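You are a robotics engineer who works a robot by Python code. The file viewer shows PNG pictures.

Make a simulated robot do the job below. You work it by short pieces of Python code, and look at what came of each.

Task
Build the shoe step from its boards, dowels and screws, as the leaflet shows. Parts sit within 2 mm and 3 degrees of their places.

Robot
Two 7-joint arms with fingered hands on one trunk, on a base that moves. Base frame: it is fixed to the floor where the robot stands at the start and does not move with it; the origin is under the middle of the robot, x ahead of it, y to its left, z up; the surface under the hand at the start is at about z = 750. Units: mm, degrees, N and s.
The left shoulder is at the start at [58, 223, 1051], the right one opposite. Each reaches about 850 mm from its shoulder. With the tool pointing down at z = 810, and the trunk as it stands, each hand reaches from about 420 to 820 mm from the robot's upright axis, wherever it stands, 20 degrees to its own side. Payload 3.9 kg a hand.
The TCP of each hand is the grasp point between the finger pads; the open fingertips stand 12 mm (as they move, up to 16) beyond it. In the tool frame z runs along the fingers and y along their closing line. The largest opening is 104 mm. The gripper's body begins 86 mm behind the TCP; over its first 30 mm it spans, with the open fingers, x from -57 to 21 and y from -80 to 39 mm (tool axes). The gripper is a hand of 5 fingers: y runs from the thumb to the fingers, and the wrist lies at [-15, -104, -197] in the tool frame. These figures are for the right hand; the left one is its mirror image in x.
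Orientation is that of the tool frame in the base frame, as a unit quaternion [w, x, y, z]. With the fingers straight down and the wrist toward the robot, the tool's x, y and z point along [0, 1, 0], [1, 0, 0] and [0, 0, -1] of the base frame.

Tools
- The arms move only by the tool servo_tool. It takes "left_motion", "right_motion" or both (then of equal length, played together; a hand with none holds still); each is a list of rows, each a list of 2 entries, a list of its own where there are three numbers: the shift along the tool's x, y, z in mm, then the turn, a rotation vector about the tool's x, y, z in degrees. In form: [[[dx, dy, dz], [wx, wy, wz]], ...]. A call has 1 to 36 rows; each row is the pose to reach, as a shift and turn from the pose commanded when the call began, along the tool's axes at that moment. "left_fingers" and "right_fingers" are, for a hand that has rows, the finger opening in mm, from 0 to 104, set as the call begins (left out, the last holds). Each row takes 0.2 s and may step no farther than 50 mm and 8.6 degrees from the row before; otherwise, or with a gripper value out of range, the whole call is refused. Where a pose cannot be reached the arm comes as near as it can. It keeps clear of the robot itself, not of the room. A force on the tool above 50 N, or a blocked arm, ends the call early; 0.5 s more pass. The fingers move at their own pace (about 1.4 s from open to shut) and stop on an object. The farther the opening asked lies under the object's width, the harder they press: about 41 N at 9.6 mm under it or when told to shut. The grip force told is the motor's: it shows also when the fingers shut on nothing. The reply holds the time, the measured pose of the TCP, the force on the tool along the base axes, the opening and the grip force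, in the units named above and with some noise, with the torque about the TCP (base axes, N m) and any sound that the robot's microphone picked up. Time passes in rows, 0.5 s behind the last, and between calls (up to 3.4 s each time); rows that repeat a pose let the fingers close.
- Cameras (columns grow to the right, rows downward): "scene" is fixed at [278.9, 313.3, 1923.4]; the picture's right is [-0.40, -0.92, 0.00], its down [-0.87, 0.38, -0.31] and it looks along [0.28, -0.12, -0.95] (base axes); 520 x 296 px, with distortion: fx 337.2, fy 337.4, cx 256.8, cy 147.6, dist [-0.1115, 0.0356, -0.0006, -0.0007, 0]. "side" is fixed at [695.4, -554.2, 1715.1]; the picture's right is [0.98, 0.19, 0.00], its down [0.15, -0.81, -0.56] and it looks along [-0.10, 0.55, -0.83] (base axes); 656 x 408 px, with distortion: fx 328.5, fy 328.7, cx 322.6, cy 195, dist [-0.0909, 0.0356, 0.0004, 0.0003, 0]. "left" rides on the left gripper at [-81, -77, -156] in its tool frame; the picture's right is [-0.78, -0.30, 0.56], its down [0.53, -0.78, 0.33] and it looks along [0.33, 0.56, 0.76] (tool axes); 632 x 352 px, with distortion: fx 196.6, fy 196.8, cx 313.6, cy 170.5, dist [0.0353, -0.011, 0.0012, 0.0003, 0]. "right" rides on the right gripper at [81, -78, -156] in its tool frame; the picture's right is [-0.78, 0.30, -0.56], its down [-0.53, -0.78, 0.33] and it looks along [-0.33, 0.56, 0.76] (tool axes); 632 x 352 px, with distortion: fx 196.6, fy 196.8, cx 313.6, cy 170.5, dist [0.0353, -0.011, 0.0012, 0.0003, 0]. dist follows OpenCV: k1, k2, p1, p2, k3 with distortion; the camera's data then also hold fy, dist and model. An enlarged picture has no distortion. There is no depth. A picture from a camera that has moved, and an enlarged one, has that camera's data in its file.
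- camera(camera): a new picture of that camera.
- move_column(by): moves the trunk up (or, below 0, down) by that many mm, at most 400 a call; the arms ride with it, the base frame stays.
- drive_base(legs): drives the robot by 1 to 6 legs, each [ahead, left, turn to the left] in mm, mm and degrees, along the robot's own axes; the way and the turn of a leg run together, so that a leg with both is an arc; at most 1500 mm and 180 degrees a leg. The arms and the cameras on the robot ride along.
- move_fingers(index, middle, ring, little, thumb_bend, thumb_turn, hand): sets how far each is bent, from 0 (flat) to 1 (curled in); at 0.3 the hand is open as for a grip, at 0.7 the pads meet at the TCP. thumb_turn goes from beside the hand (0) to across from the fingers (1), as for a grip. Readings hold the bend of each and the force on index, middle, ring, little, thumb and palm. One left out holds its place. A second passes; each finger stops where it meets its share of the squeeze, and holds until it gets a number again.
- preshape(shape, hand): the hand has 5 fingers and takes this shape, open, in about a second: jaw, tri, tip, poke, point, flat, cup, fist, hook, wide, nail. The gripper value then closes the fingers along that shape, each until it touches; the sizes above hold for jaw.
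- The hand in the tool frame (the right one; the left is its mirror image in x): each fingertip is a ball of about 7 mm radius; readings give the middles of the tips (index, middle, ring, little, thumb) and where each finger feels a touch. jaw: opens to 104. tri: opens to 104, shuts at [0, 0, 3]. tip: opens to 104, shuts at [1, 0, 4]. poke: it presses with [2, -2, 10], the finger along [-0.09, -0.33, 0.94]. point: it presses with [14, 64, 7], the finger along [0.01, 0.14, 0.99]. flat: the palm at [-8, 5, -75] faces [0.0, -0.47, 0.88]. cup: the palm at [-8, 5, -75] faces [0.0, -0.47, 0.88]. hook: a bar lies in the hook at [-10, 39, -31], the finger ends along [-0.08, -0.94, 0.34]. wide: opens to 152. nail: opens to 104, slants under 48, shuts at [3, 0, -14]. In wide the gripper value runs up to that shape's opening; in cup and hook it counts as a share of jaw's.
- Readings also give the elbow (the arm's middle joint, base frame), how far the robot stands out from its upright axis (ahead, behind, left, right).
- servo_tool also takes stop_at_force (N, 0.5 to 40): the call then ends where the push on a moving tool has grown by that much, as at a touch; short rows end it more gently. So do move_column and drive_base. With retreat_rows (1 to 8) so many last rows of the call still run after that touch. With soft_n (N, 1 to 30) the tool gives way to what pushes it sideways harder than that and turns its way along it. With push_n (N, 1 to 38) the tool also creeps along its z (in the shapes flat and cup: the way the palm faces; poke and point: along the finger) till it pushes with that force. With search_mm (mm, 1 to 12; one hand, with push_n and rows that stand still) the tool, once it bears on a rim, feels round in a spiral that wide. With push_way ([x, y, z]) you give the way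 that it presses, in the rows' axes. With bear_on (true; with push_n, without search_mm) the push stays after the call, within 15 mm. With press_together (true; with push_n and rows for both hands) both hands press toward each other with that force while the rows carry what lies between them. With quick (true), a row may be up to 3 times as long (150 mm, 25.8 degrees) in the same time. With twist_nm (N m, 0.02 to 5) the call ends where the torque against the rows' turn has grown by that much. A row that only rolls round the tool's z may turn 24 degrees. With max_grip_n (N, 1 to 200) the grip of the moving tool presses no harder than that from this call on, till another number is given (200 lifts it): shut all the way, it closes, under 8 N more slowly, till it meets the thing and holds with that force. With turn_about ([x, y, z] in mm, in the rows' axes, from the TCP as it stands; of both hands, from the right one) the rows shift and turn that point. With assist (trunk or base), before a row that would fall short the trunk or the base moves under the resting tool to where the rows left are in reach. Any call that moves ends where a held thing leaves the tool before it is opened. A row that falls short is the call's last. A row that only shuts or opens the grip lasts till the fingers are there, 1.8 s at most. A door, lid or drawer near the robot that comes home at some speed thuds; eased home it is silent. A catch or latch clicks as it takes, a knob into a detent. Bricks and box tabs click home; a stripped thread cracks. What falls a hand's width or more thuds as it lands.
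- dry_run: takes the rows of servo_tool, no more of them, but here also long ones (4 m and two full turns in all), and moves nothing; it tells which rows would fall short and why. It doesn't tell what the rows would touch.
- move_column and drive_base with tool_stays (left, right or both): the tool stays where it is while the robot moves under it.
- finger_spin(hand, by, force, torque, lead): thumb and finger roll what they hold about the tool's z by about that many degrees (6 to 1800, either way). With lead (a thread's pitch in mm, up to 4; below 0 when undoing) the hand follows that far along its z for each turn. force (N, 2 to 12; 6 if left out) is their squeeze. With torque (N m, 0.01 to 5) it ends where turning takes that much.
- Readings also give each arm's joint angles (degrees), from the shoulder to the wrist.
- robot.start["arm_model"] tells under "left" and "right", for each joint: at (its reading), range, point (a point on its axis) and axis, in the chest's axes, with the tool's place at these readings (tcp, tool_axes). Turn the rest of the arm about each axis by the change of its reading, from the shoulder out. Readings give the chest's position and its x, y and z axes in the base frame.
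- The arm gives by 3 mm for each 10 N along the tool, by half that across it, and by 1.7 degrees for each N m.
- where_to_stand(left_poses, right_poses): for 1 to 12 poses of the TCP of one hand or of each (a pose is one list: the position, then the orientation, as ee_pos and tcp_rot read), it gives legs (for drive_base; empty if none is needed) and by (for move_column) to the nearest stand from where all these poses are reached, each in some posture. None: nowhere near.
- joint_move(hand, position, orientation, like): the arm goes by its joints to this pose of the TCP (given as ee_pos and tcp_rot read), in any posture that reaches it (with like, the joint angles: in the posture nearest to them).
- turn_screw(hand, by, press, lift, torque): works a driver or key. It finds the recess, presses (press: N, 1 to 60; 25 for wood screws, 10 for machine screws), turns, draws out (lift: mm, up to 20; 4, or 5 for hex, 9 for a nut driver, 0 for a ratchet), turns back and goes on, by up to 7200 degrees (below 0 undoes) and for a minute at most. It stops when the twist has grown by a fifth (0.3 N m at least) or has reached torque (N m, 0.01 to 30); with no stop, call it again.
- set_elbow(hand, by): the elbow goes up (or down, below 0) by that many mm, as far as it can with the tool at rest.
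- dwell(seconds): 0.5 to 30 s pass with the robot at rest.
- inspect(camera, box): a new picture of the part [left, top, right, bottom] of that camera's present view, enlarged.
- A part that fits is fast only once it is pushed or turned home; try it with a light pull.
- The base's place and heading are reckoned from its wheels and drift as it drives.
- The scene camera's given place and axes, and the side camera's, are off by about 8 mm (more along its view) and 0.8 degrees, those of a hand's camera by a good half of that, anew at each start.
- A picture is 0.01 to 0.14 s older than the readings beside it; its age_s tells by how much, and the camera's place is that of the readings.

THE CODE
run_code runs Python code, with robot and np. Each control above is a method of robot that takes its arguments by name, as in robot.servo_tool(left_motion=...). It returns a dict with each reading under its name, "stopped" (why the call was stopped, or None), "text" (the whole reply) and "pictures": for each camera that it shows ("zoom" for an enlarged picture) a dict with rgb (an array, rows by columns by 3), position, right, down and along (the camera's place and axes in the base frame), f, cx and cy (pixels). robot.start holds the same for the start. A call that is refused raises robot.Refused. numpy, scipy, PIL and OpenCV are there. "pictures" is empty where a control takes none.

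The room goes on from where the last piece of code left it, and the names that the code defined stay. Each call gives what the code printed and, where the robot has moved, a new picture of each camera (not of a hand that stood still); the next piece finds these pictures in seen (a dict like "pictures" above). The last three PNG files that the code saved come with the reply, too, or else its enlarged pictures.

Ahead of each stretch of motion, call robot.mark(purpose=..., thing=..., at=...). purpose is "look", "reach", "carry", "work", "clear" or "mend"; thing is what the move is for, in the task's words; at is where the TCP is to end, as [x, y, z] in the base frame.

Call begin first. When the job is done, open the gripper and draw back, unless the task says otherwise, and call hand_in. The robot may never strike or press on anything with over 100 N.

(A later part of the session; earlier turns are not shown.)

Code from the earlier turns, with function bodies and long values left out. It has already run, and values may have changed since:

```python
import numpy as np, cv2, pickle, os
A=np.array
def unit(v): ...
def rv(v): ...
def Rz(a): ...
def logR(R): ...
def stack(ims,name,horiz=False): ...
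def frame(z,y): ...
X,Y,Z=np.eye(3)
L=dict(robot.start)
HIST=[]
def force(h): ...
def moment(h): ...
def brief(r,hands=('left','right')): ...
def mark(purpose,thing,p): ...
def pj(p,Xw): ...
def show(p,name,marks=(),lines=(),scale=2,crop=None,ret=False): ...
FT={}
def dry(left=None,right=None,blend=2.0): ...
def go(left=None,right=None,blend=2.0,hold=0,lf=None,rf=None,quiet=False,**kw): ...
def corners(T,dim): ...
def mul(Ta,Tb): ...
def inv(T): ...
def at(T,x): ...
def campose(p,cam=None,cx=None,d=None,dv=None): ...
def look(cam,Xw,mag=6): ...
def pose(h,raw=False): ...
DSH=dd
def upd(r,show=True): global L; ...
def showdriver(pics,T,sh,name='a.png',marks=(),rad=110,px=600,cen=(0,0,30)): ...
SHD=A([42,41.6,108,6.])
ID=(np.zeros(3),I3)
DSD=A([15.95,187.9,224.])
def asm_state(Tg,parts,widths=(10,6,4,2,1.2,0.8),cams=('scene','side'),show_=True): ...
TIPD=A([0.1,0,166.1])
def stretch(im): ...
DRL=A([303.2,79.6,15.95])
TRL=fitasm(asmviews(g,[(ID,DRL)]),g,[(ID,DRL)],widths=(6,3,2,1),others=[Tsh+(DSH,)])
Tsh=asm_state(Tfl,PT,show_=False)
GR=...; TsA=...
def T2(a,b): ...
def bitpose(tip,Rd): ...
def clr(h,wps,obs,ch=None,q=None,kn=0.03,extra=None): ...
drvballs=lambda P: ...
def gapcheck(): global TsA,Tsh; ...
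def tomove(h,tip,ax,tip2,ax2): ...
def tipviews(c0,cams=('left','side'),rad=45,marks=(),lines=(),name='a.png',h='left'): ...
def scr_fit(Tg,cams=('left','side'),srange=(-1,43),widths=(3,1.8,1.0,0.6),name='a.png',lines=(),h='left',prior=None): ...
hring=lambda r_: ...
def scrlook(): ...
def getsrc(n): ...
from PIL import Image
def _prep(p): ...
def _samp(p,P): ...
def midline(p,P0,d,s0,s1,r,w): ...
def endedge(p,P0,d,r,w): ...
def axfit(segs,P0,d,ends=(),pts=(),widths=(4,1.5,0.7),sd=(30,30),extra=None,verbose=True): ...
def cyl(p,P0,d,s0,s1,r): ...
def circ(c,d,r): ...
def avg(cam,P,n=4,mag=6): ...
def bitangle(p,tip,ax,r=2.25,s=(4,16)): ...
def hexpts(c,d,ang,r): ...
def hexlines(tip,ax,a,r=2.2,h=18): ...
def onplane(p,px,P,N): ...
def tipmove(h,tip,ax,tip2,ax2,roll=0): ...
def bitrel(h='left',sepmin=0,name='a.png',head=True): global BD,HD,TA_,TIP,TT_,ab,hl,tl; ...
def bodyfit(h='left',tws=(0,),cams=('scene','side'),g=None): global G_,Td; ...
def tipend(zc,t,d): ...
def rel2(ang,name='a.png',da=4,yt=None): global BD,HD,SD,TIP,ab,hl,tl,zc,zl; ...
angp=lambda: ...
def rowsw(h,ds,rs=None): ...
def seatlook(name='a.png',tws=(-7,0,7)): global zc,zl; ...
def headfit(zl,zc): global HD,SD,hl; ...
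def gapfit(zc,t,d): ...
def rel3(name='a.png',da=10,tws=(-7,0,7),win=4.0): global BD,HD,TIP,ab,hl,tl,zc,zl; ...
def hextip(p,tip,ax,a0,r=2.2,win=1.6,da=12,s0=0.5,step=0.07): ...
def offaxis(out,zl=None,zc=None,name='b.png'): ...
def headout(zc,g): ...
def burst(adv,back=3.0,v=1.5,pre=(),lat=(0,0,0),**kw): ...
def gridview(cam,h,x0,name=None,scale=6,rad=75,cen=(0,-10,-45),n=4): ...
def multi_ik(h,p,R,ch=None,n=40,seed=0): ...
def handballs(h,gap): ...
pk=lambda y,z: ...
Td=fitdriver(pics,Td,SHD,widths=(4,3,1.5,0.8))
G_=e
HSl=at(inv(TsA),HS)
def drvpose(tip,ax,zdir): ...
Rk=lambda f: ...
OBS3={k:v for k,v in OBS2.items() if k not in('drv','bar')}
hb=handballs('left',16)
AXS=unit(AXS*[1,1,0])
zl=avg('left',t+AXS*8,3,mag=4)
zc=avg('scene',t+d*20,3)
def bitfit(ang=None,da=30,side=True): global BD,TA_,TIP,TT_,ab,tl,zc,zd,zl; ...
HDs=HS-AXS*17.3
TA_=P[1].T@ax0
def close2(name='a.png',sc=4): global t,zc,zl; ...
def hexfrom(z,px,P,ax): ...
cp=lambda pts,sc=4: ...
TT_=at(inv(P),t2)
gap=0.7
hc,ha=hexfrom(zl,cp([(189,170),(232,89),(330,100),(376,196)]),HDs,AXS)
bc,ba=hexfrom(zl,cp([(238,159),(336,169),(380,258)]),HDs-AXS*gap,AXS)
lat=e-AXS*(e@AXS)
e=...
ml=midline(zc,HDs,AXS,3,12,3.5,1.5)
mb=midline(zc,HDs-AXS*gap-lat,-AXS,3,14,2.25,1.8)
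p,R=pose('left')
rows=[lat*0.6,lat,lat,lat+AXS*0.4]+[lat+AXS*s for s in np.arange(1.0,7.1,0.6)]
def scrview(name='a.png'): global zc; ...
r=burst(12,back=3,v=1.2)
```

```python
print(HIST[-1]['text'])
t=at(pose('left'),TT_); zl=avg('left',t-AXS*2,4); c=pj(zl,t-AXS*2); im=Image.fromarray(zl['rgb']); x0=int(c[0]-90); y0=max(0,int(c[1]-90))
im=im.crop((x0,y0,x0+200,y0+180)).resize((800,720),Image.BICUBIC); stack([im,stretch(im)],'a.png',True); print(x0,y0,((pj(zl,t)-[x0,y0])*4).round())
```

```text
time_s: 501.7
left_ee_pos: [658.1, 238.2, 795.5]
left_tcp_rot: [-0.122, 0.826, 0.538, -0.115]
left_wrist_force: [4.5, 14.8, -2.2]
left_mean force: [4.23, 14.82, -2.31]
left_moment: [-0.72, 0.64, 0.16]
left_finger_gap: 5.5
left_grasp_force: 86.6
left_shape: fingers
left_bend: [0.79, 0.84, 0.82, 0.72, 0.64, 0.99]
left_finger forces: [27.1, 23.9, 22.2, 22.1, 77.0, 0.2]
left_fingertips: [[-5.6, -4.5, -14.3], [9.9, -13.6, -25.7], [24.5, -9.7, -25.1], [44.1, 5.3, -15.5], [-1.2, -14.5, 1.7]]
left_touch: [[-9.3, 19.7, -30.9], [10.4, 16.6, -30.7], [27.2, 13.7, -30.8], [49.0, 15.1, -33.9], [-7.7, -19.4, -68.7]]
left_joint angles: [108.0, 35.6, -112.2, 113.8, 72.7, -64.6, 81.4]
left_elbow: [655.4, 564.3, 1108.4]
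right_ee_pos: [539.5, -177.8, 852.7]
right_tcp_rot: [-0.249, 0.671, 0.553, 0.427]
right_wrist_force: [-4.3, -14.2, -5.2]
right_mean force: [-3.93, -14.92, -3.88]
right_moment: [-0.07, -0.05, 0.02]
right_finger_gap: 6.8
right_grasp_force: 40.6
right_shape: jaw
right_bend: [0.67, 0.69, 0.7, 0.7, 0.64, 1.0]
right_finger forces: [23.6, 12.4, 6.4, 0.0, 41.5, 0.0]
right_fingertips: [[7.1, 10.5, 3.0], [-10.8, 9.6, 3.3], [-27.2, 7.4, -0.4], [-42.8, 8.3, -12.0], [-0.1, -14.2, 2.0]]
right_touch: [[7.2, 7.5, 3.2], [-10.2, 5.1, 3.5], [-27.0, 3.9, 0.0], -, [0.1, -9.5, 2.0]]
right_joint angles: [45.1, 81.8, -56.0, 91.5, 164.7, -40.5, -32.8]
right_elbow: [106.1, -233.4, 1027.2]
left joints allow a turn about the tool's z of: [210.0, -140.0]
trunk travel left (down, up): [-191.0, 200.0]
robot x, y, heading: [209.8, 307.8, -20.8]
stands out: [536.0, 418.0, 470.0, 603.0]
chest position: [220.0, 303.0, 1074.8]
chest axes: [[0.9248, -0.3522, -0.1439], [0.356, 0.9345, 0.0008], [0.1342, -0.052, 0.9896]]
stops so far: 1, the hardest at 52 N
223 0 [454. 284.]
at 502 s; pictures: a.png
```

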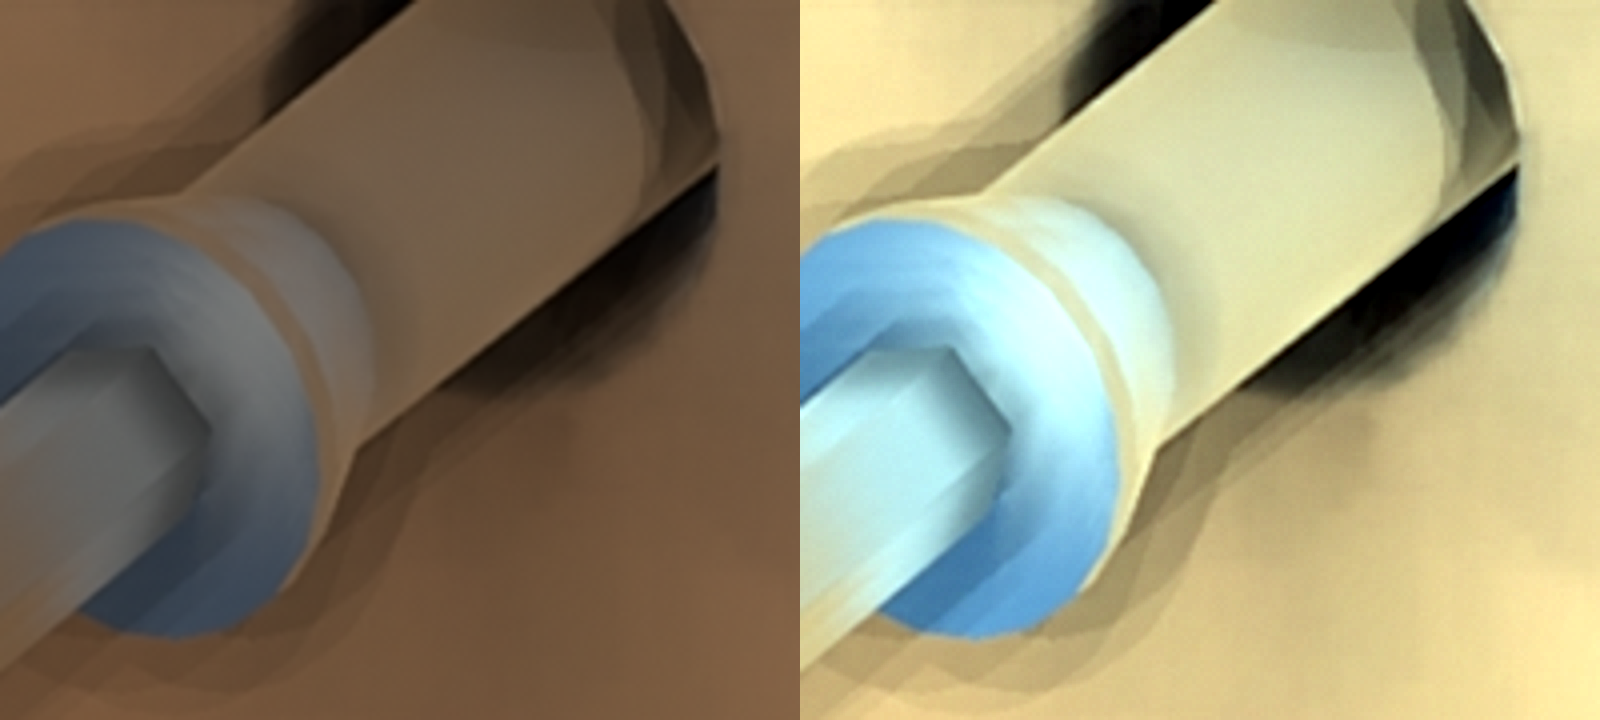

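```python
def twist(h='left'):
    P=pose(h); F=force(h); M=moment(h); rt=(at(P,TT_)-P[0])/1000; rg=(at(P,G_[0])-P[0])/1000; W=A([0,0,-3.0]); ax=P[1]@TA_
    return float(-(M-np.cross(rg,W)-np.cross(rt,F-W))@ax),float(-(F-W)@ax)
def step(ds,lab=''):
    r=upd(robot.servo_tool(left_motion=rowsw('left',[AXS*d for d in ds])),False); tw,f=twist()
    ex=[l for l in r['text'].split('\n') if not l.startswith(('left','right','time_s','trunk','robot x','stands','chest','stops so'))]
    print('%s t %.1f pos %.1f push %.1f twist %.2f | R %.1f'%(lab,L['time_s'],(pose('left')[0]-p00)@AXS,f,tw,force('right')@AXS),ex); return tw,f
p00=pose('left')[0].copy()
step([-4,-8,-11.5,-11.5],'off')
step([3,6],'on')
for i in range(7):
    tw,f=step([1.6],i)
    if f>19 or tw>1.7: break
tw,f=step([-3,-5,-5],'ease'); scrview()
```

```text
off t 503.0 pos -8.2 push 2.6 twist 0.51 | R 3.7 []
on t 504.0 pos -5.5 push 11.0 twist 0.39 | R 8.2 []
0 t 504.5 pos -4.6 push 13.0 twist 0.32 | R 9.1 []
1 t 505.0 pos -3.6 push 13.6 twist 0.49 | R 11.2 []
2 t 505.5 pos -2.0 push 16.0 twist 0.41 | R 12.6 []
3 t 506.2 pos 0.1 push 16.2 twist 0.90 | R 14.2 []
4 t 506.8 pos 2.0 push 16.8 twist 0.71 | R 14.4 []
5 t 507.5 pos 1.6 push 19.1 twist 0.53 | R 15.2 []
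ease t 508.5 pos 0.8 push 10.1 twist 0.60 | R 11.2 []
at 509 s; pictures: scene, side, a.png
```

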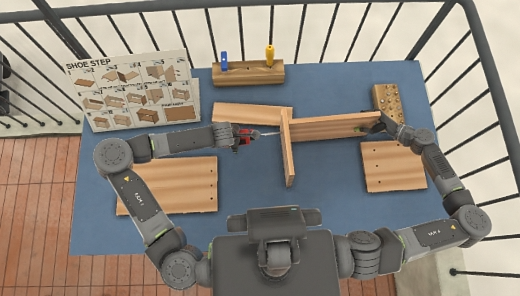

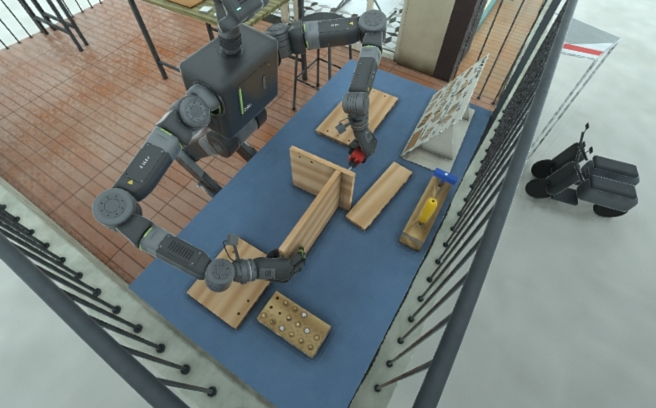

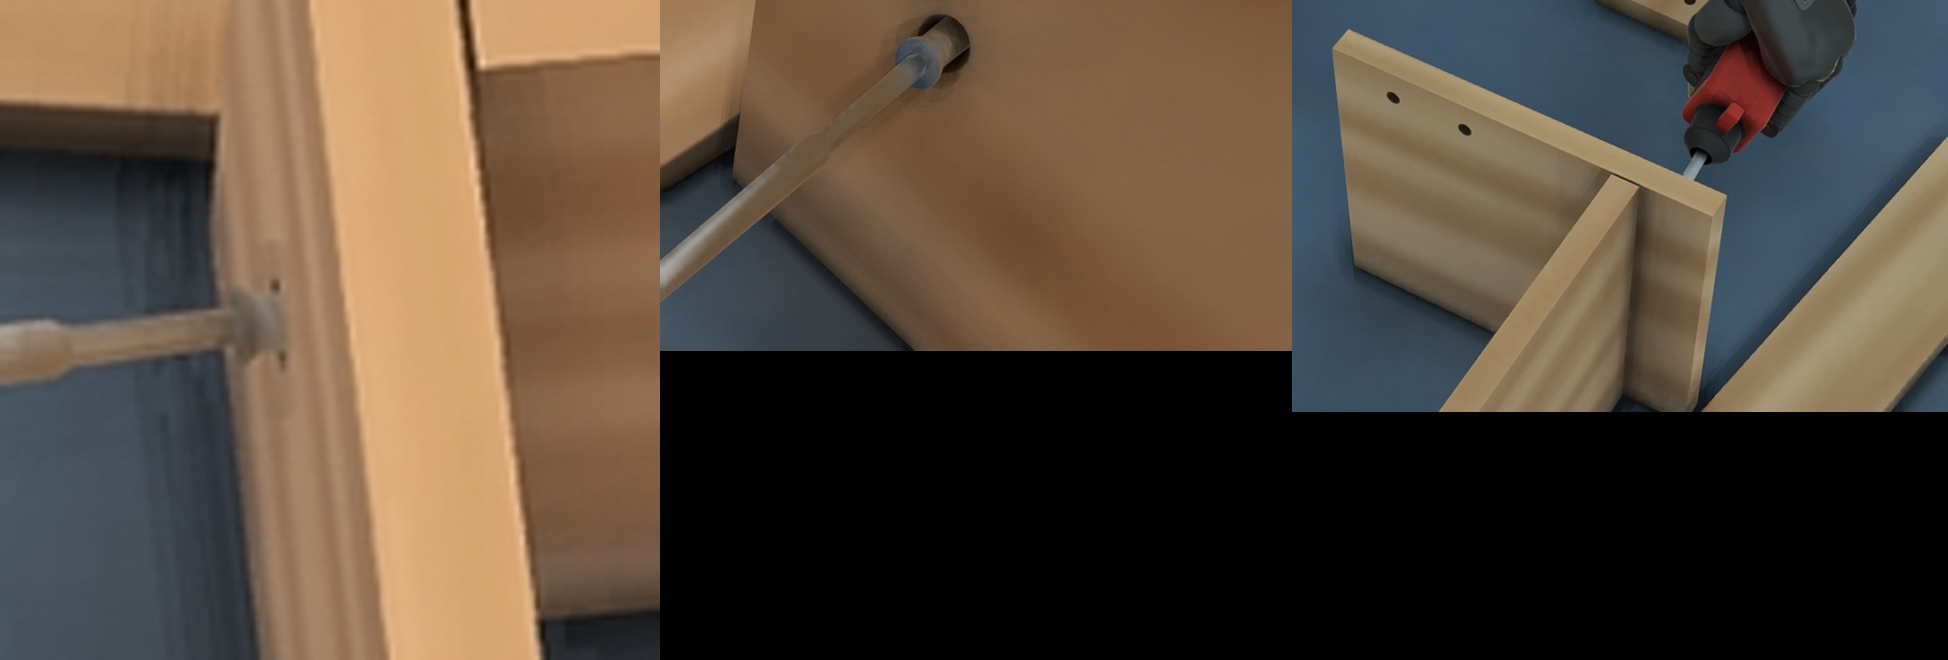

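```python
gapcheck(); HS=at(TsA,HSl); AXn=Tsh[1]@A([-1.,0,0]); print('hole',HS.round(1),'shelf axis',AXn.round(4))
P=pose('left'); t=at(P,TT_); d=-P[1]@TA_
zl=avg('left',t+d*12,3,mag=4); zl2=avg('left',t+d*50,2,mag=3); zc=avg('scene',t+d*35,4)
m1=[midline(zc,t,d,a,b,r_,3.0) for a,b,r_ in ((5,18,2.2),(28,45,3.5),(45,62,3.5),(62,82,3.5))]; print('scene',[(m[2],round(float((m[0]-HS)@unit(np.cross(AXn,HS-campose(zc)[0]))),2)) for m in m1])
m2=[midline(z,t,d,a,b,r_,3.0) for z,a,b,r_ in ((zl,9,19,2.1),(zl2,30,50,3.45),(zl2,55,78,3.45))]; print('left',[(m[2],round(float((m[0]-t-(-AXn)*m[2])@m[1]),2),m[1].round(2)) for m in m2])
pics=bodyfit(tws=(0,),cams=('side','left')); print(Td[1][:,2].round(4),at(Td,TIPD).round(1))
stack([show(zl,None,marks=[t+d*s for s in (0,5,10,15,20,25)],scale=1.5),show(zc,None,scale=1.8,marks=[t+d*s for s in (0,25,85)])],'a.png',True)
```

```text
gap 4.02 [ 0.63 -1.09 -0.97] side moved [ 3.42 -2.18 -4.97] [0.25 0.62 0.03]
hole [555.1 299.2 838.7] shelf axis [ 0.03 -1.    0.03]
scene [(11.5, 4.4), (36.5, 3.78), (53.5, 3.36), (72.0, 2.84)]
left [(14.0, -2.54, array([-0.94, -0.06, -0.34])), (40.0, -1.71, array([-0.94, -0.06, -0.34])), (66.5, -0.91, array([-0.94, -0.06, -0.34]))]
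  driver in tool [  1.2  -1.  -54.1] [ 66.6 -72.5 -78.4] [(0.18, -78)]
[ 0.08 -1.   -0.01] [558.6 296.  845.5]
at 509 s; pictures: a.png
```

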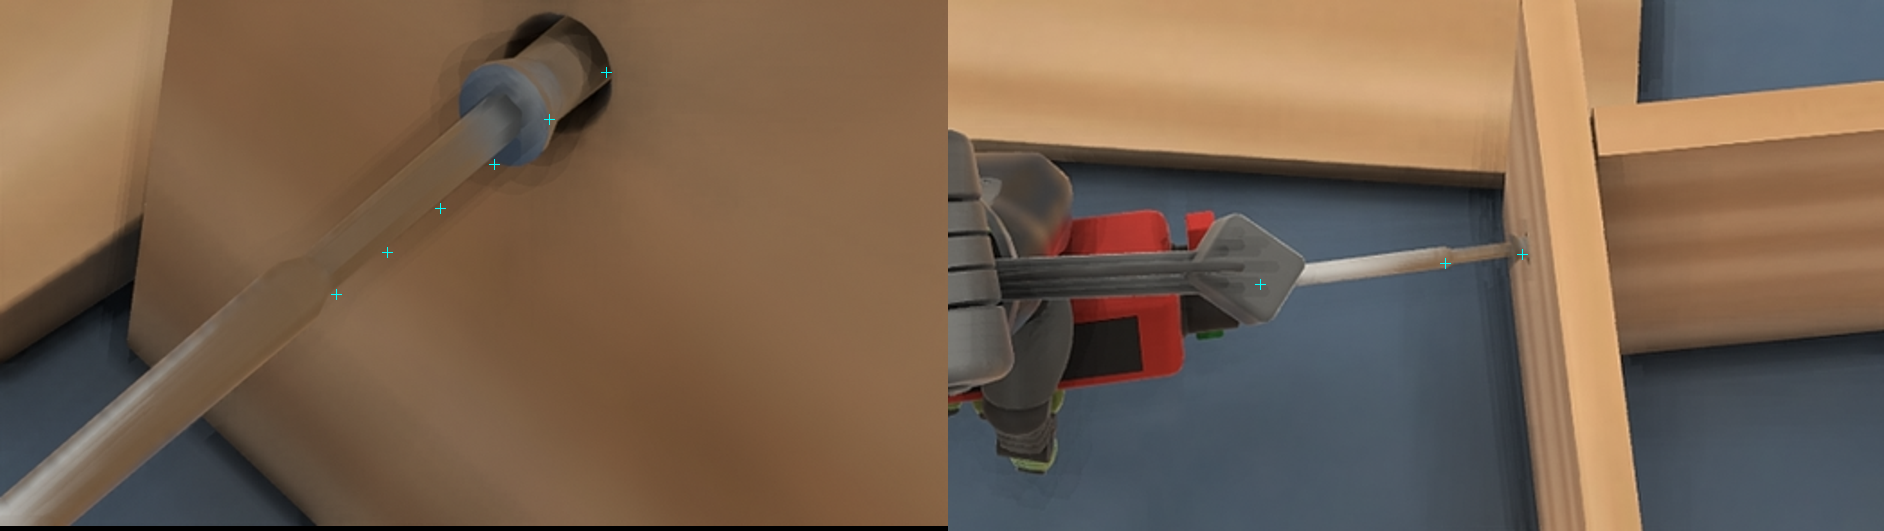

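```python
Tg=(Tsh[0]+[0,-4,0],Tsh[1]); Tg=mul(pose('right'),inv(GR)); print(Tg[0],Tsh[0])
Tsh=asm_state(Tg,[(ID,DSH),((A([161.,0,64]),np.eye(3)),DSD)],widths=(12,8,5,3,2,1.2,0.8)); TsA=mul(Tsh,(A([161.,0,64]),np.eye(3))); gapcheck(); HS=at(TsA,HSl); AXn=Tsh[1]@A([-1.,0,0]); print('hole',HS.round(1),'shelf axis',AXn.round(4),Tsh[1].round(3),Tsh[0])
```

```text
[564.62 123.93 850.18] [563.6  126.83 849.34]
asm [563.76 124.08 849.31] sd [0.01 0.02 0.03 0.01 0.01 0.  ] [('scene', 570, 453), ('side', 517, 505)]
  gap 1.41 [ 0.04 -0.15 -0.16] side moved [ 0.01  0.15 -0.15] [0.09 0.06 0.12]
hole [558.3 293.2 844.3] shelf axis [ 0.03 -1.    0.03] [[-0.03  0.   -1.  ]
 [ 1.   -0.03 -0.03]
 [-0.03 -1.   -0.  ]] [563.72 124.18 849.42]
at 509 s; pictures: a.png
```

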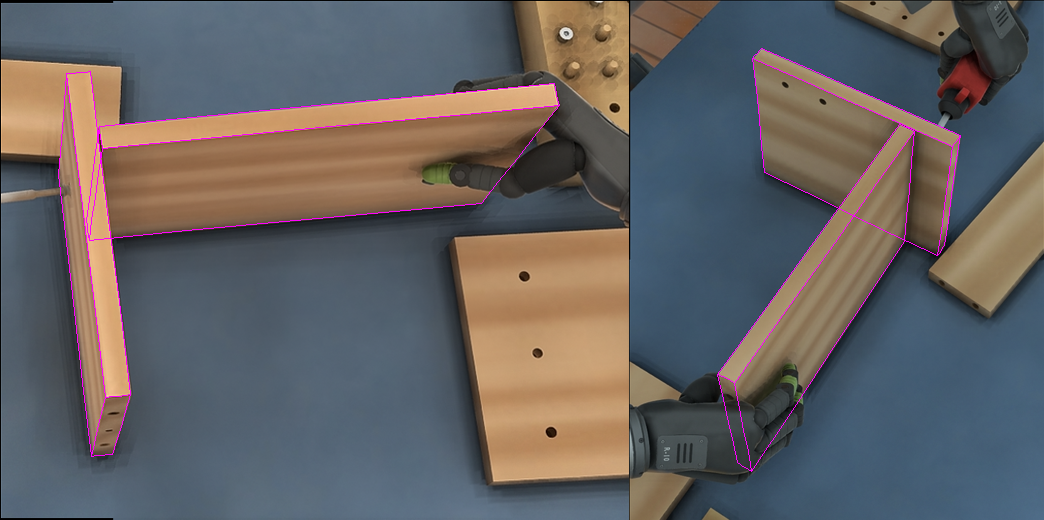

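```python
P=pose('left'); tip=HS-AXn*3.0; ax0=unit(A([0.078,-1,-0.005])); AXS=unit(A([0.034,-1,0.022]))
TT_=at(inv(P),tip); TA_=P[1].T@ax0
P1=tipmove('left',tip,ax0,tip-AXS*7.5+[-1.0,0,0],AXS,0); d=P1[0]-P[0]; w=logR(P1[1]@P[1].T); print(d.round(1),w.round(2))
r=upd(robot.servo_tool(left_motion=rowsw('left',[d*f for f in (.3,.65,1,1)],[w*f for f in (.3,.65,1,1)])),False); print('off',np.round(twist(),2),force('left').round(1),moment('left').round(2))
p00=pose('left')[0].copy()
step([3,6],'on')
for i in range(9):
    tw,f=step([1.8],i)
    if f>24 or tw>1.7: break
tw,f=step([-3,-6,-6],'ease'); scrview()
```

```text
[ 5.9  7.3 -4.6] [-1.54 -0.11 -2.51]
off [0.58 0.11] [ 1.   0.2 -0.4] [-0.63  0.61  0.02]
on t 510.6 pos 1.4 push 9.1 twist 0.61 | R 7.3 []
0 t 511.1 pos 2.4 push 13.3 twist 0.56 | R 9.4 []
1 t 511.6 pos 3.3 push 14.5 twist 0.63 | R 11.5 []
2 t 512.3 pos 4.9 push 17.1 twist 0.69 | R 13.4 []
3 t 512.9 pos 5.8 push 17.1 twist 0.84 | R 14.0 []
4 t 513.3 pos 8.1 push 20.4 twist 0.94 | R 16.2 []
5 t 513.9 pos 7.2 push 20.6 twist 0.95 | R 17.4 []
6 t 514.6 pos 10.1 push 22.2 twist 0.85 | R 19.0 []
7 t 515.4 pos 12.2 push 22.5 twist 0.98 | R 20.6 []
8 t 516.1 pos 14.4 push 23.5 twist 1.05 | R 21.4 []
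ease t 517.4 pos 11.2 push 13.2 twist 0.38 | R 15.2 []
at 518 s; pictures: scene, left, side, a.png
```

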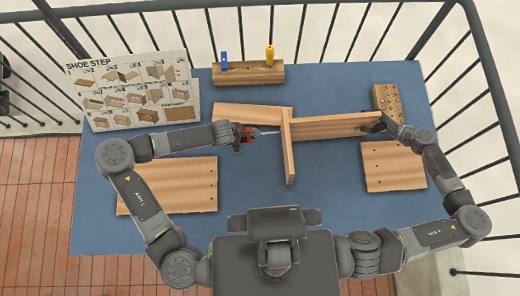

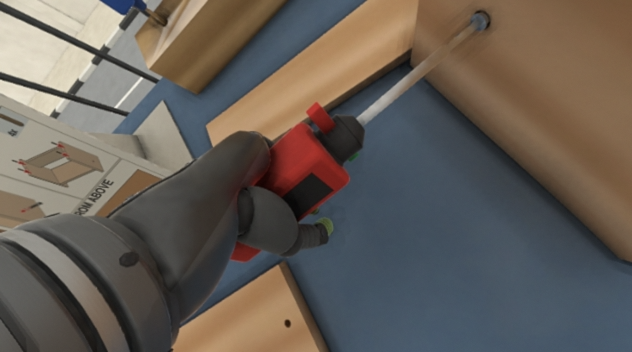

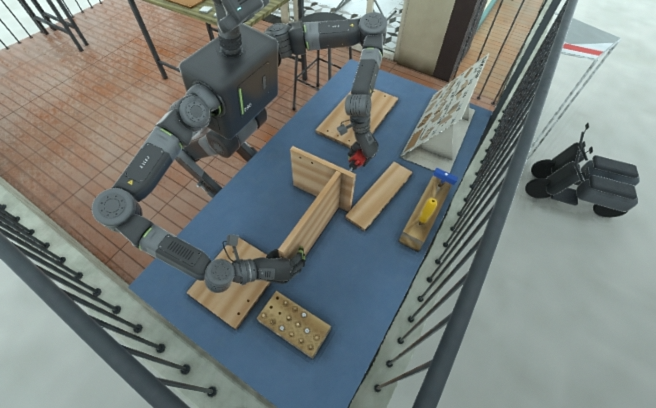

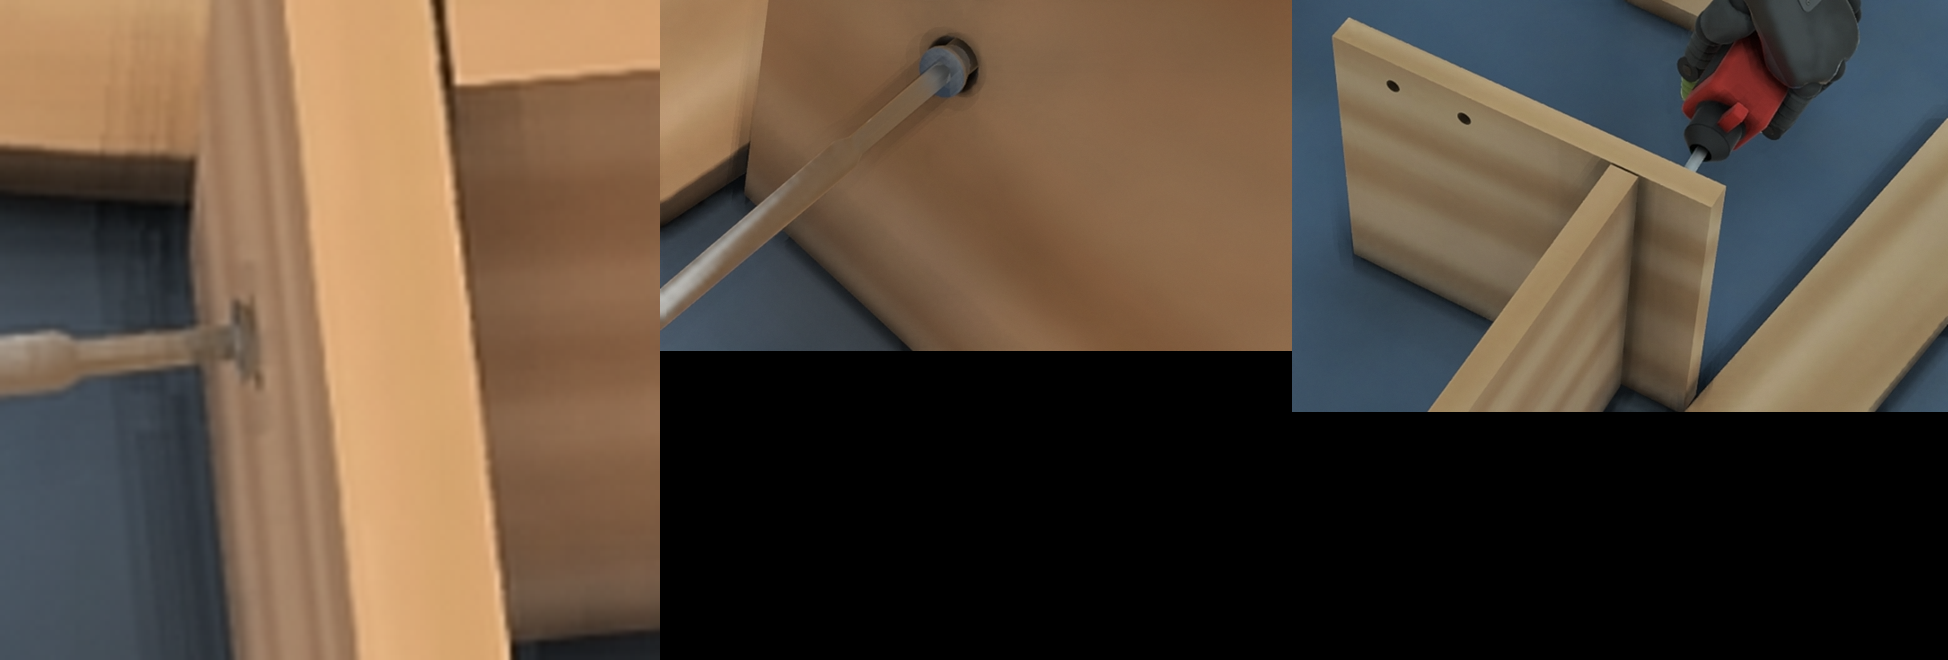

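```python
print(L['left_fingertips'],L['left_finger forces'],L['left_bend'],L['right_finger forces'])
def Tfit(gap=1.4):
    global Tsh,TsA,HS,AXn
    Tg=mul(pose('right'),inv(GR)); S_=(A([159.6+gap,0,64]),np.eye(3))
    Tsh=asm_state(Tg,[(ID,DSH),(S_,DSD)],widths=(10,6,4,2,1.2,0.8)); TsA=mul(Tsh,S_); gapcheck(); HS=at(TsA,HSl); AXn=Tsh[1]@A([-1.,0,0]); print('hole',HS.round(1),'shelf axis',AXn.round(4),'roll %.2f'%np.degrees(Tsh[1][2,2]))
Tfit()
print('side corners',corners(TsA,DSD).round(0)[corners(TsA,DSD)[:,2]<800].tolist(),'rail',corners(TRL,DRL).round(0)[corners(TRL,DRL)[:,2]>760].tolist())
G_=(A([2,0,-52.]),frame(A([-1,0.09,-0.01]),A([0,0,1.])))
pics=bodyfit(tws=(-24,-16,-8,0),cams=('side','scene','left')); print(Td[1].round(3),at(Td,TIPD).round(1)); showdriver(pics,Td,SHD,rad=80,px=450,name='b.png')
zc=avg('scene',HS-AXn*40,4); zd=avg('side',HS-AXn*75,3); zl2=avg('left',HS-AXn*50,2,mag=3)
tp=HS+AXn*0.6
TIP,BD=axfit([(zc,8,18,2.2),(zc,28,45,3.5),(zc,45,62,3.5),(zc,62,78,3.5),(zd,72,83,3.5)],tp,-Td[1][:,2],widths=(3,1.5,0.7),sd=(0.15,2))
```

```text
[[-6.3, -6.1, -17.1], [10.3, -17.6, -31.2], [26.0, -14.6, -30.2], [40.2, -3.4, -22.6], [-1.7, -19.5, 3.2]] [36.5, 22.5, 23.1, 24.2, 74.4, 2.4] [0.8, 0.87, 0.84, 0.77, 0.45, 1.0] [24.1, 12.3, 6.2, 0.1, 40.8, 0.0]
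asm [565.2  121.65 849.47] sd [0.01 0.02 0.02 0.01 0.01 0.  ] [('scene', 571, 470), ('side', 512, 497)]
  gap 1.40 [ 0.05 -0.15 -0.15] side moved [ 0.08  0.11 -0.06] [0.08 0.08 0.12]
hole [561.1 290.7 844.3] shelf axis [ 0.02 -1.    0.03] roll -0.07
side corners [[610.0, 273.0, 751.0], [386.0, 267.0, 751.0], [609.0, 289.0, 750.0], [385.0, 283.0, 750.0]] rail [[690.0, 237.0, 766.0], [611.0, 247.0, 766.0], [727.0, 538.0, 766.0], [648.0, 548.0, 766.0]]
  driver in tool [  1.7  -0.9 -54.6] [ 69.3 -70.  -83.4] [(0.33, -83), (0.33, -84), (0.33, -84), (0.32, -84)]
[[-0.88 -0.47  0.05]
 [-0.05 -0.03 -1.  ]
 [ 0.47 -0.88 -0.  ]] [561.3 290.3 844.7]
  axis [561.17 290.15 844.36] [-0.05  1.    0.  ] res [ 0.01 -0.03  0.05 -0.03 -0.  ] r [2.2  3.45 3.35 3.35 3.45]
at 518 s; pictures: a.png, b.png
```

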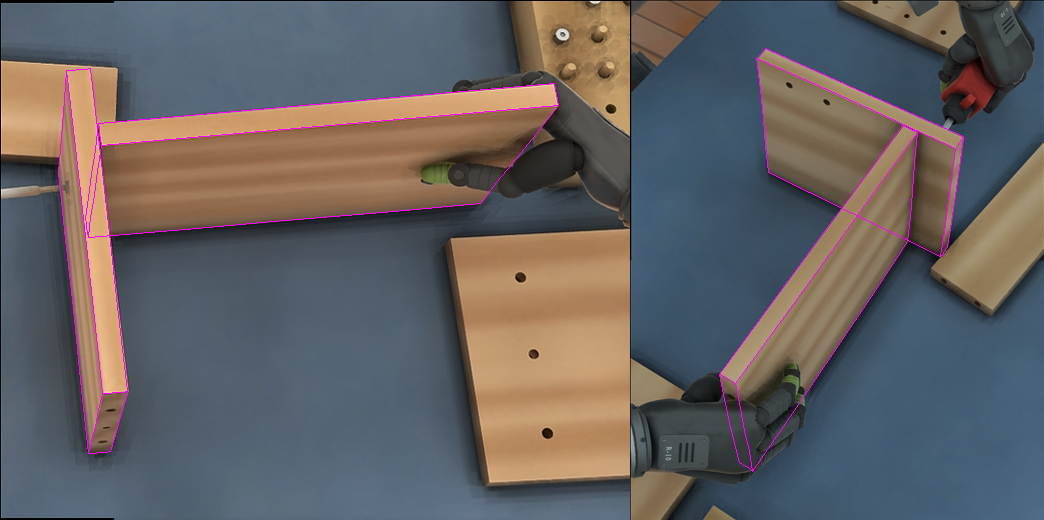

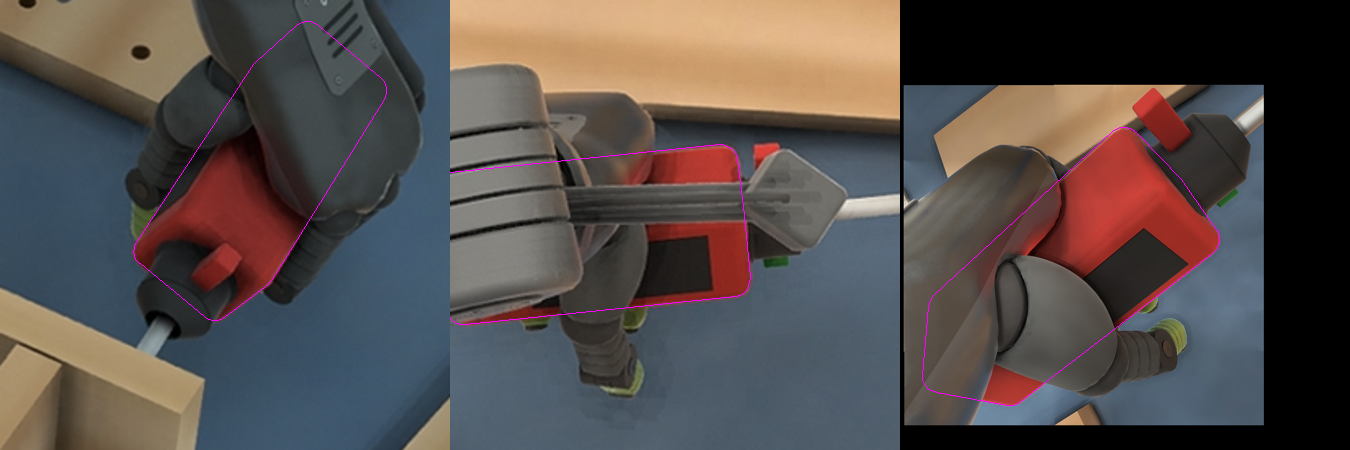

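```python
P=pose('left'); tip=TIP.copy(); ax0=-BD; AXS=unit(A([0.02,-1,0.03])); TT_=at(inv(P),tip); TA_=P[1].T@ax0
P1=tipmove('left',tip,ax0,tip+[-2.5,0,0]+AXS*3,AXS,0); d=P1[0]-P[0]; w=logR(P1[1]@P[1].T); print(d.round(1),w.round(2))
p00=P[0].copy()
r=upd(robot.servo_tool(left_motion=rowsw('left',[d*0.5,d,d+AXS*3],[w*0.5,w,w])),False); print('on',np.round(twist(),2),force('left').round(1),moment('left').round(2))
for i in range(8):
    tw,f=step([1.8],i)
    if f>30 or tw>1.6: break
tw,f=step([-4,-8,-11,-11],'ease'); scrview('c.png'); print(L['left_bend'],L['left_finger forces'],L['right_finger forces']); Tfit(0.7)
```

```text
[ 2.8 -3.9 -5. ] [-1.82 -0.09 -1.84]
on [ 1.22 18.81] [ 1.1 19.   0. ] [-1.64  1.26  0.53]
0 t 519.6 pos 6.3 push 19.2 twist 1.52 | R 16.9 ['heard: click']
1 t 520.1 pos 6.0 push 21.8 twist 1.44 | R 17.8 []
2 t 520.8 pos 7.2 push 25.4 twist 1.41 | R 20.9 []
3 t 521.5 pos 9.9 push 25.7 twist 1.34 | R 21.9 []
4 t 522.2 pos 10.7 push 28.3 twist 1.32 | R 23.8 []
5 t 522.8 pos 12.3 push 27.1 twist 1.31 | R 25.2 []
6 t 523.4 pos 12.8 push 30.5 twist 1.20 | R 27.0 []
ease t 524.3 pos 9.7 push 15.1 twist 1.25 | R 18.6 []
[0.8, 0.87, 0.85, 0.77, 0.45, 1.0] [36.8, 22.2, 22.1, 22.3, 65.8, 2.1] [24.2, 12.6, 6.2, 0.1, 41.6, 0.1]
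asm [565.53 118.62 849.69] sd [0.01 0.01 0.02 0.01 0.01 0.  ] [('scene', 569, 447), ('side', 510, 493)]
  gap 0.12 [ 0.04 -0.06 -0.01] side moved [-0.    0.03 -0.08] [0.01 0.04 0.04]
hole [561.1 286.8 844.1] shelf axis [ 0.03 -1.    0.03] roll -0.05
at 524 s; pictures: scene, left, side, c.png, a.png
```

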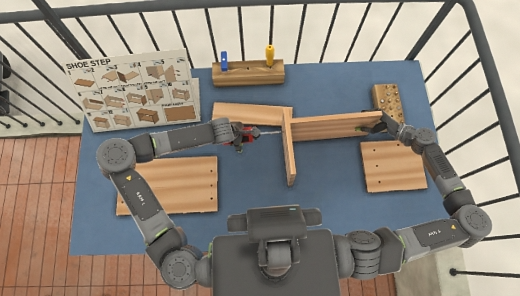

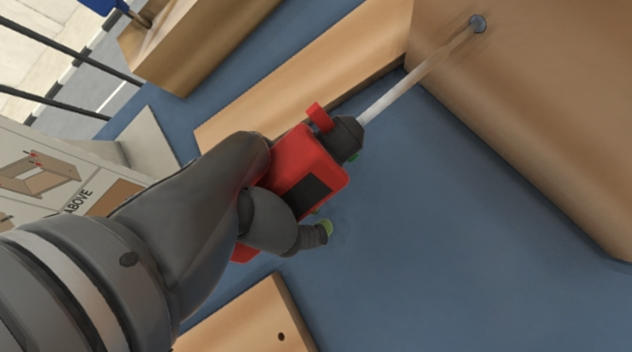

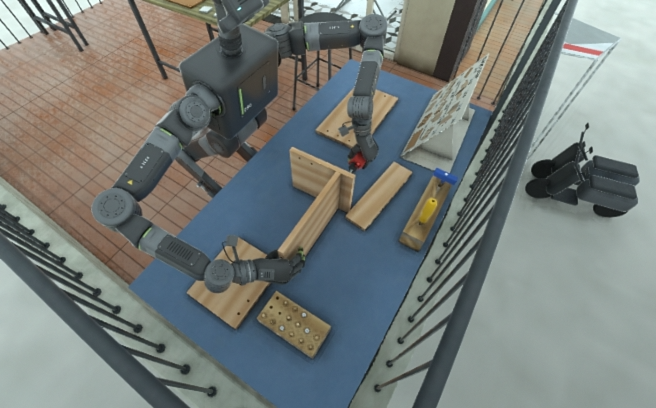

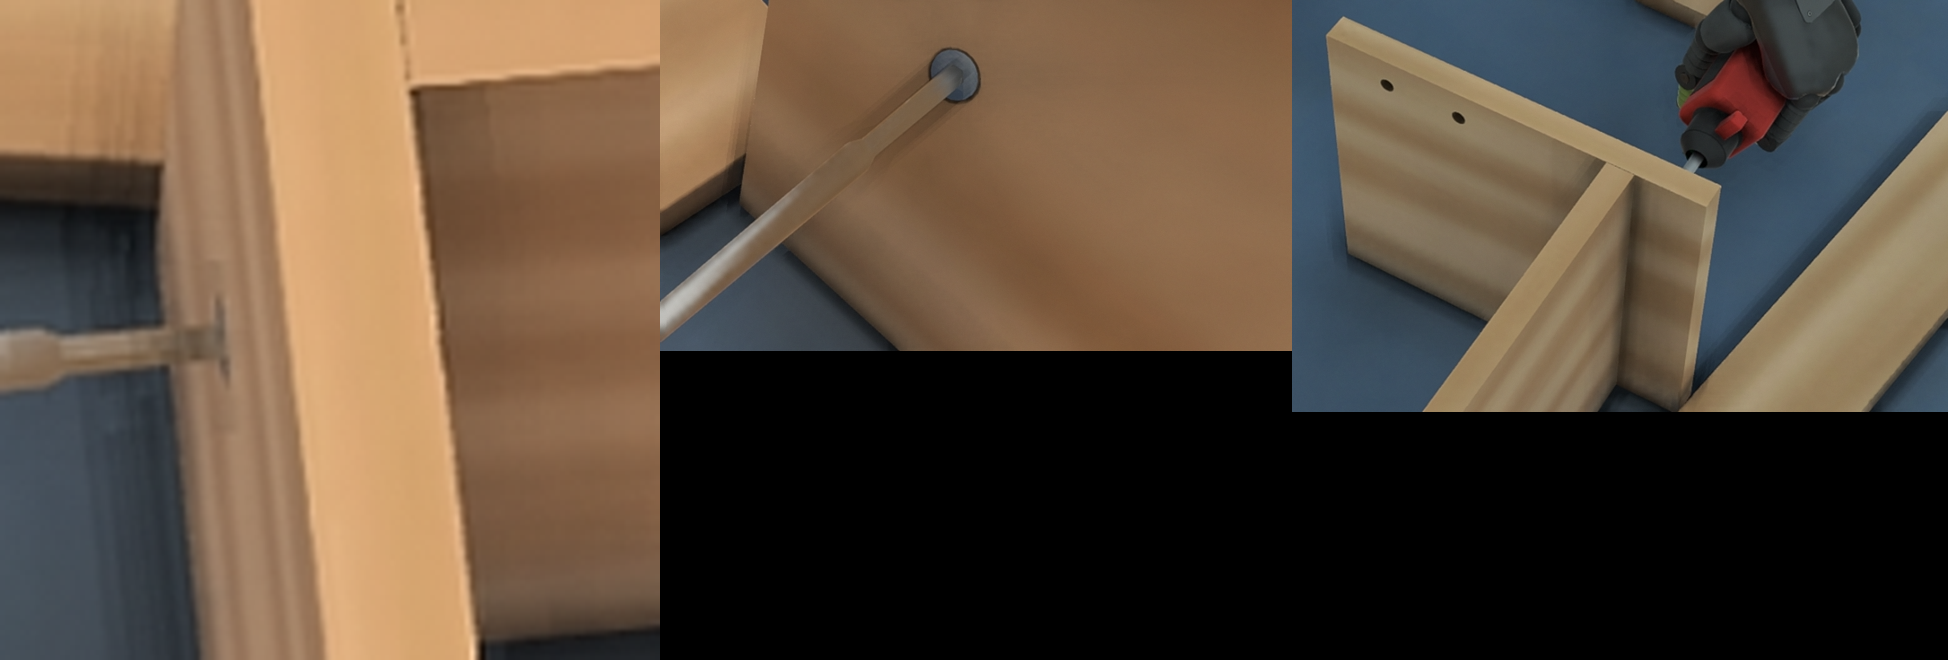

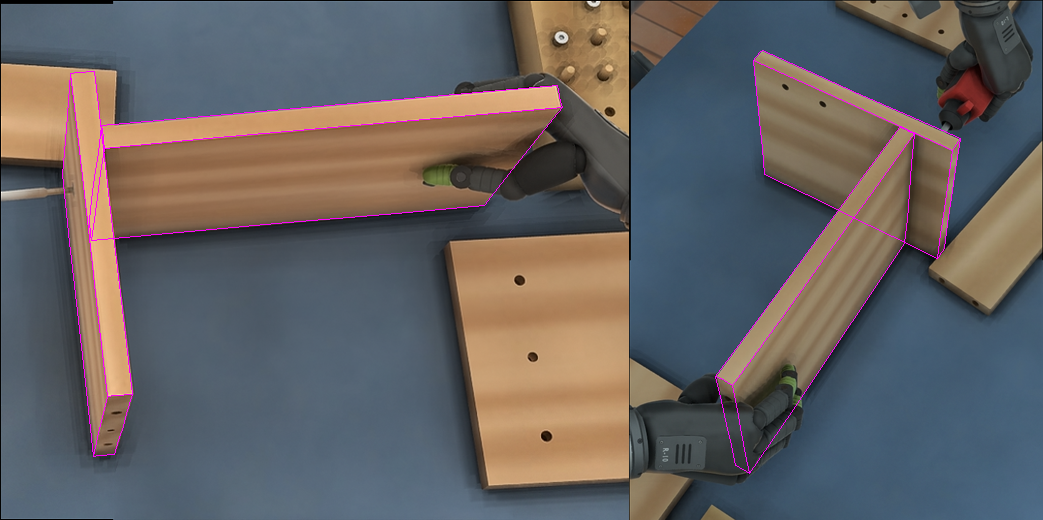

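```python
SA=(A([159.65,0,64]),np.eye(3)); PT=[(ID,DSH),(SA,DSD)]
P=pose('left'); tip=at(P,TT_); print(G_[0].round(1),G_[1].round(3))
P1=tipmove('left',tip,AXS,tip-AXS*9,AXS,-7); R2=P1[1]
Ph=drvpose(A([835.3,399.7,836]),-Z,Rz(4)@X); print(Ph[0].round(1),Ph[1].round(2),'driver yaw',np.degrees(np.arctan2((Ph[1]@G_[1])[1,1],(Ph[1]@G_[1])[0,1])))
Q=logR(Ph[1]@R2.T); Rk=lambda f:rv(Q*f)@R2
wps=[(P1[0],R2,4,3),(P1[0]-AXS*10,R2,5),(P1[0]-AXS*55+[0,0,22],R2,25),(A([660,520,960.]),Rk(0.45)),(A([790,430,1014.]),Ph[1]),(Ph[0],Ph[1],25)]
OBS3['side']=(TsA,DSD)
clr('left',wps,OBS3,extra=lambda P:drvballs(P)+hb(P)); dry(left=wps,blend=1.0)
mark('carry','electric driver back to its rack',Ph[0]-[0,0,79])
r=go(left=wps,blend=1.0,hold=2)
print(L['left_finger forces'],L['left_bend'])
pics=bodyfit(tws=(0,),cams=('side','scene','left')); t=at(Td,TIPD); print(t.round(1),Td[1].round(3))
zl=avg('left',t,2,mag=4); zc=avg('scene',t,2)
stack([show(z,None,lines=[cyl(z,t,-Td[1][:,2],0,22,2.15),cyl(z,t,-Td[1][:,2],24,85,3.5),circ(FT['RH'],Z,5)],scale=1.3) for z in (zl,zc)],'a.png',True)
```

```text
[  1.7  -0.9 -54.6] [[-0.16  0.03 -0.99]
 [-0.98 -0.15  0.15]
 [-0.14  0.99  0.05]]
[889.7 402.7 997.5] [[ 0.06  0.06  1.  ]
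 [-0.15 -0.99  0.07]
 [ 0.99 -0.15 -0.05]] driver yaw 12.266113886792583
  err 0.0 marg 34 {'leaf': 82, 'key': 57, 'yel': 37, 'rack': 13, 'side': -3, 'rail': 55} rail 58 end [ 99  19 -98  61  14  -9 -15]
rows 31 every row is in reach
left fingertips at the last pose, as now bent (base frame): [[945.0, 50.0, 1004.0], [933.0, 62.0, 1022.0], [933.0, 57.0, 1037.0], [937.0, 42.0, 1048.0], [968.0, 55.0, 1012.0]]
t=531.0 stopped=None | left joints allow a turn about the tool's z of: [20.0, -70.0] | stops so far: 1, the hardest at 52 N
  L [ 880.1  380.8 1008.9] z [ 1.    0.04 -0.  ] y [ 0.04 -0.98 -0.2 ] F [-0.1 -0.1 -2.8] M [ 0.04 -0.2  -0.02] gap 10.3 grip 82.5 q [ 105   17 -107   64   -8  -11   13]
[36.9, 18.8, 18.8, 18.8, 66.6, 4.5] [0.8, 0.87, 0.85, 0.77, 0.45, 1.0]
  driver in tool [  2.2  -1.9 -55.5] [ 69.8 -69.8 -84.6] [(0.32, -85)]
[832.4 385.7 845.8] [[-0.21  0.98  0.05]
 [ 0.98  0.2   0.04]
 [ 0.03  0.05 -1.  ]]
at 531 s; pictures: scene, right, left, side, a.png
```

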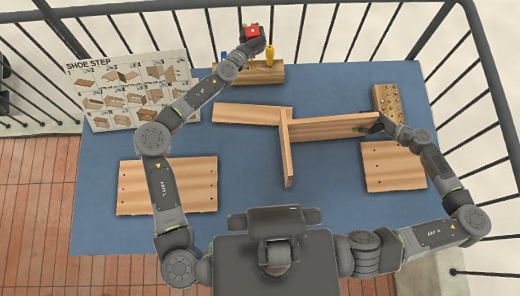

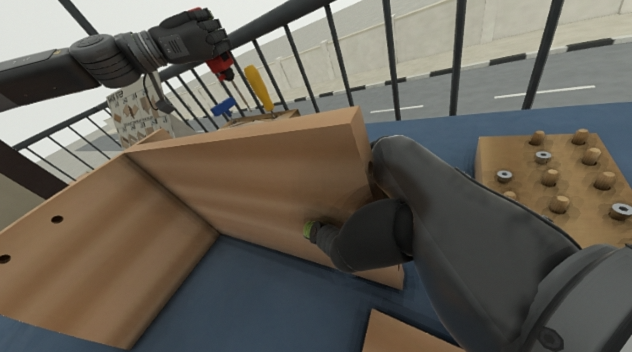

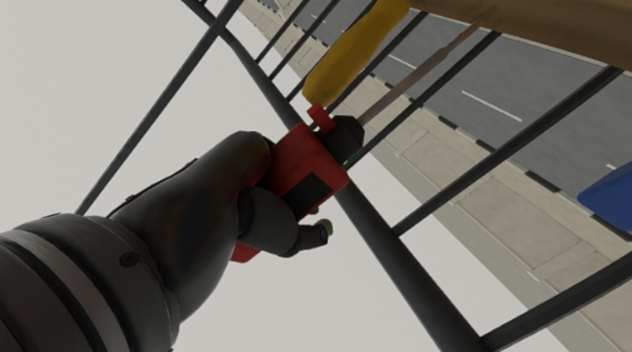

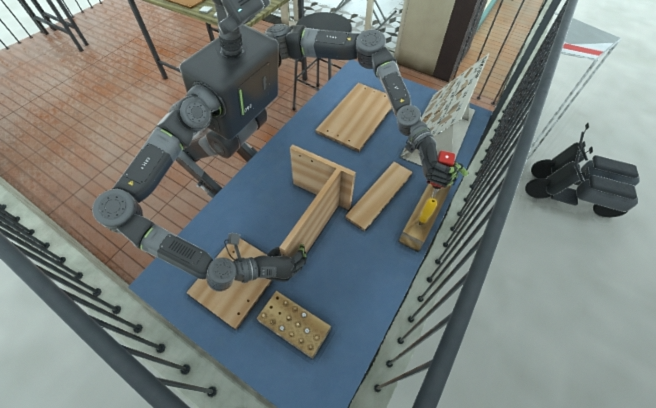

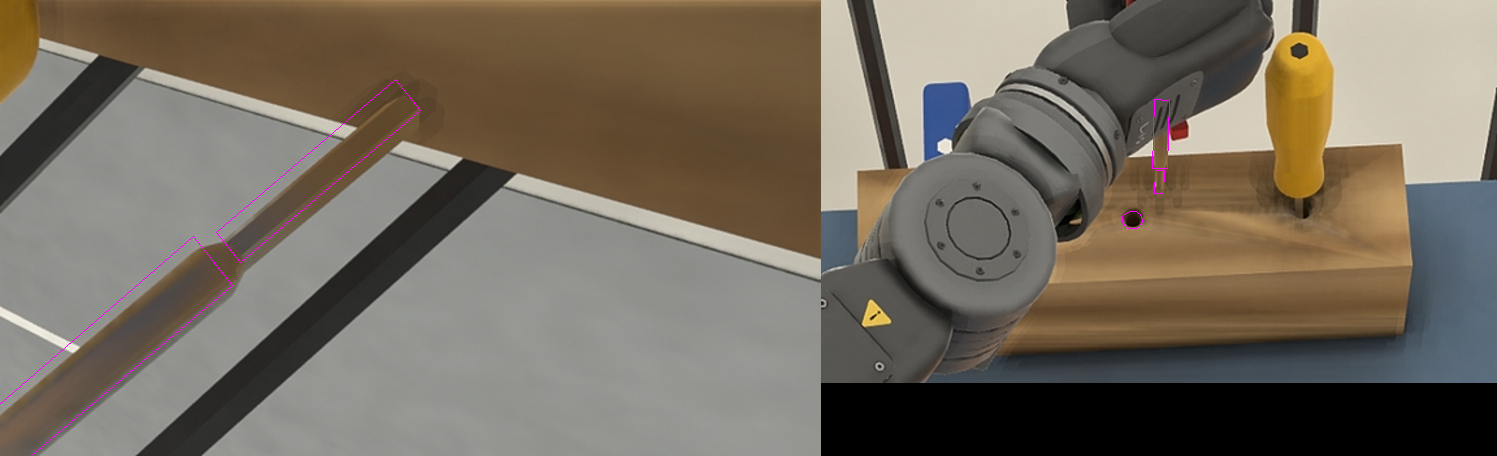

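```python
def racktip():
    global TIP,BD
    t=at(Td,TIPD); d=-Td[1][:,2]; zl=avg('left',t+d*10,2,mag=4); zl2=avg('left',t+d*50,2,mag=3); zc=avg('scene',t+d*15,3); zd=avg('side',t+d*60,3)
    TIP,BD=axfit([(zc,5,18,2.2),(zc,27,36,3.5),(zl,9,19,2.1),(zl2,30,50,3.45),(zl2,55,78,3.45),(zd,50,64,3.5),(zd,64,78,3.5)],t,d,widths=(3,1.2,0.7),sd=(1.5,0.5))
    stack([show(z,None,lines=[cyl(z,TIP,BD,0,22,2.15),cyl(z,TIP,BD,24,85,3.5),circ(FT['RH'],Z,5)],crop=(TIP+BD*25,r_),scale=250/r_) for z,r_ in ((zl2,150),(zc,70),(zd,90))],'a.png',True)
racktip()
```

```text
axis [833.81 386.3  845.9 ] [-0.02 -0.07  1.  ] res [ 0.   -0.42  0.05  0.1   0.1   0.12  0.02] r [2.45 3.25 2.15 3.35 3.4  3.4  3.75]
at 531 s; pictures: a.png
```

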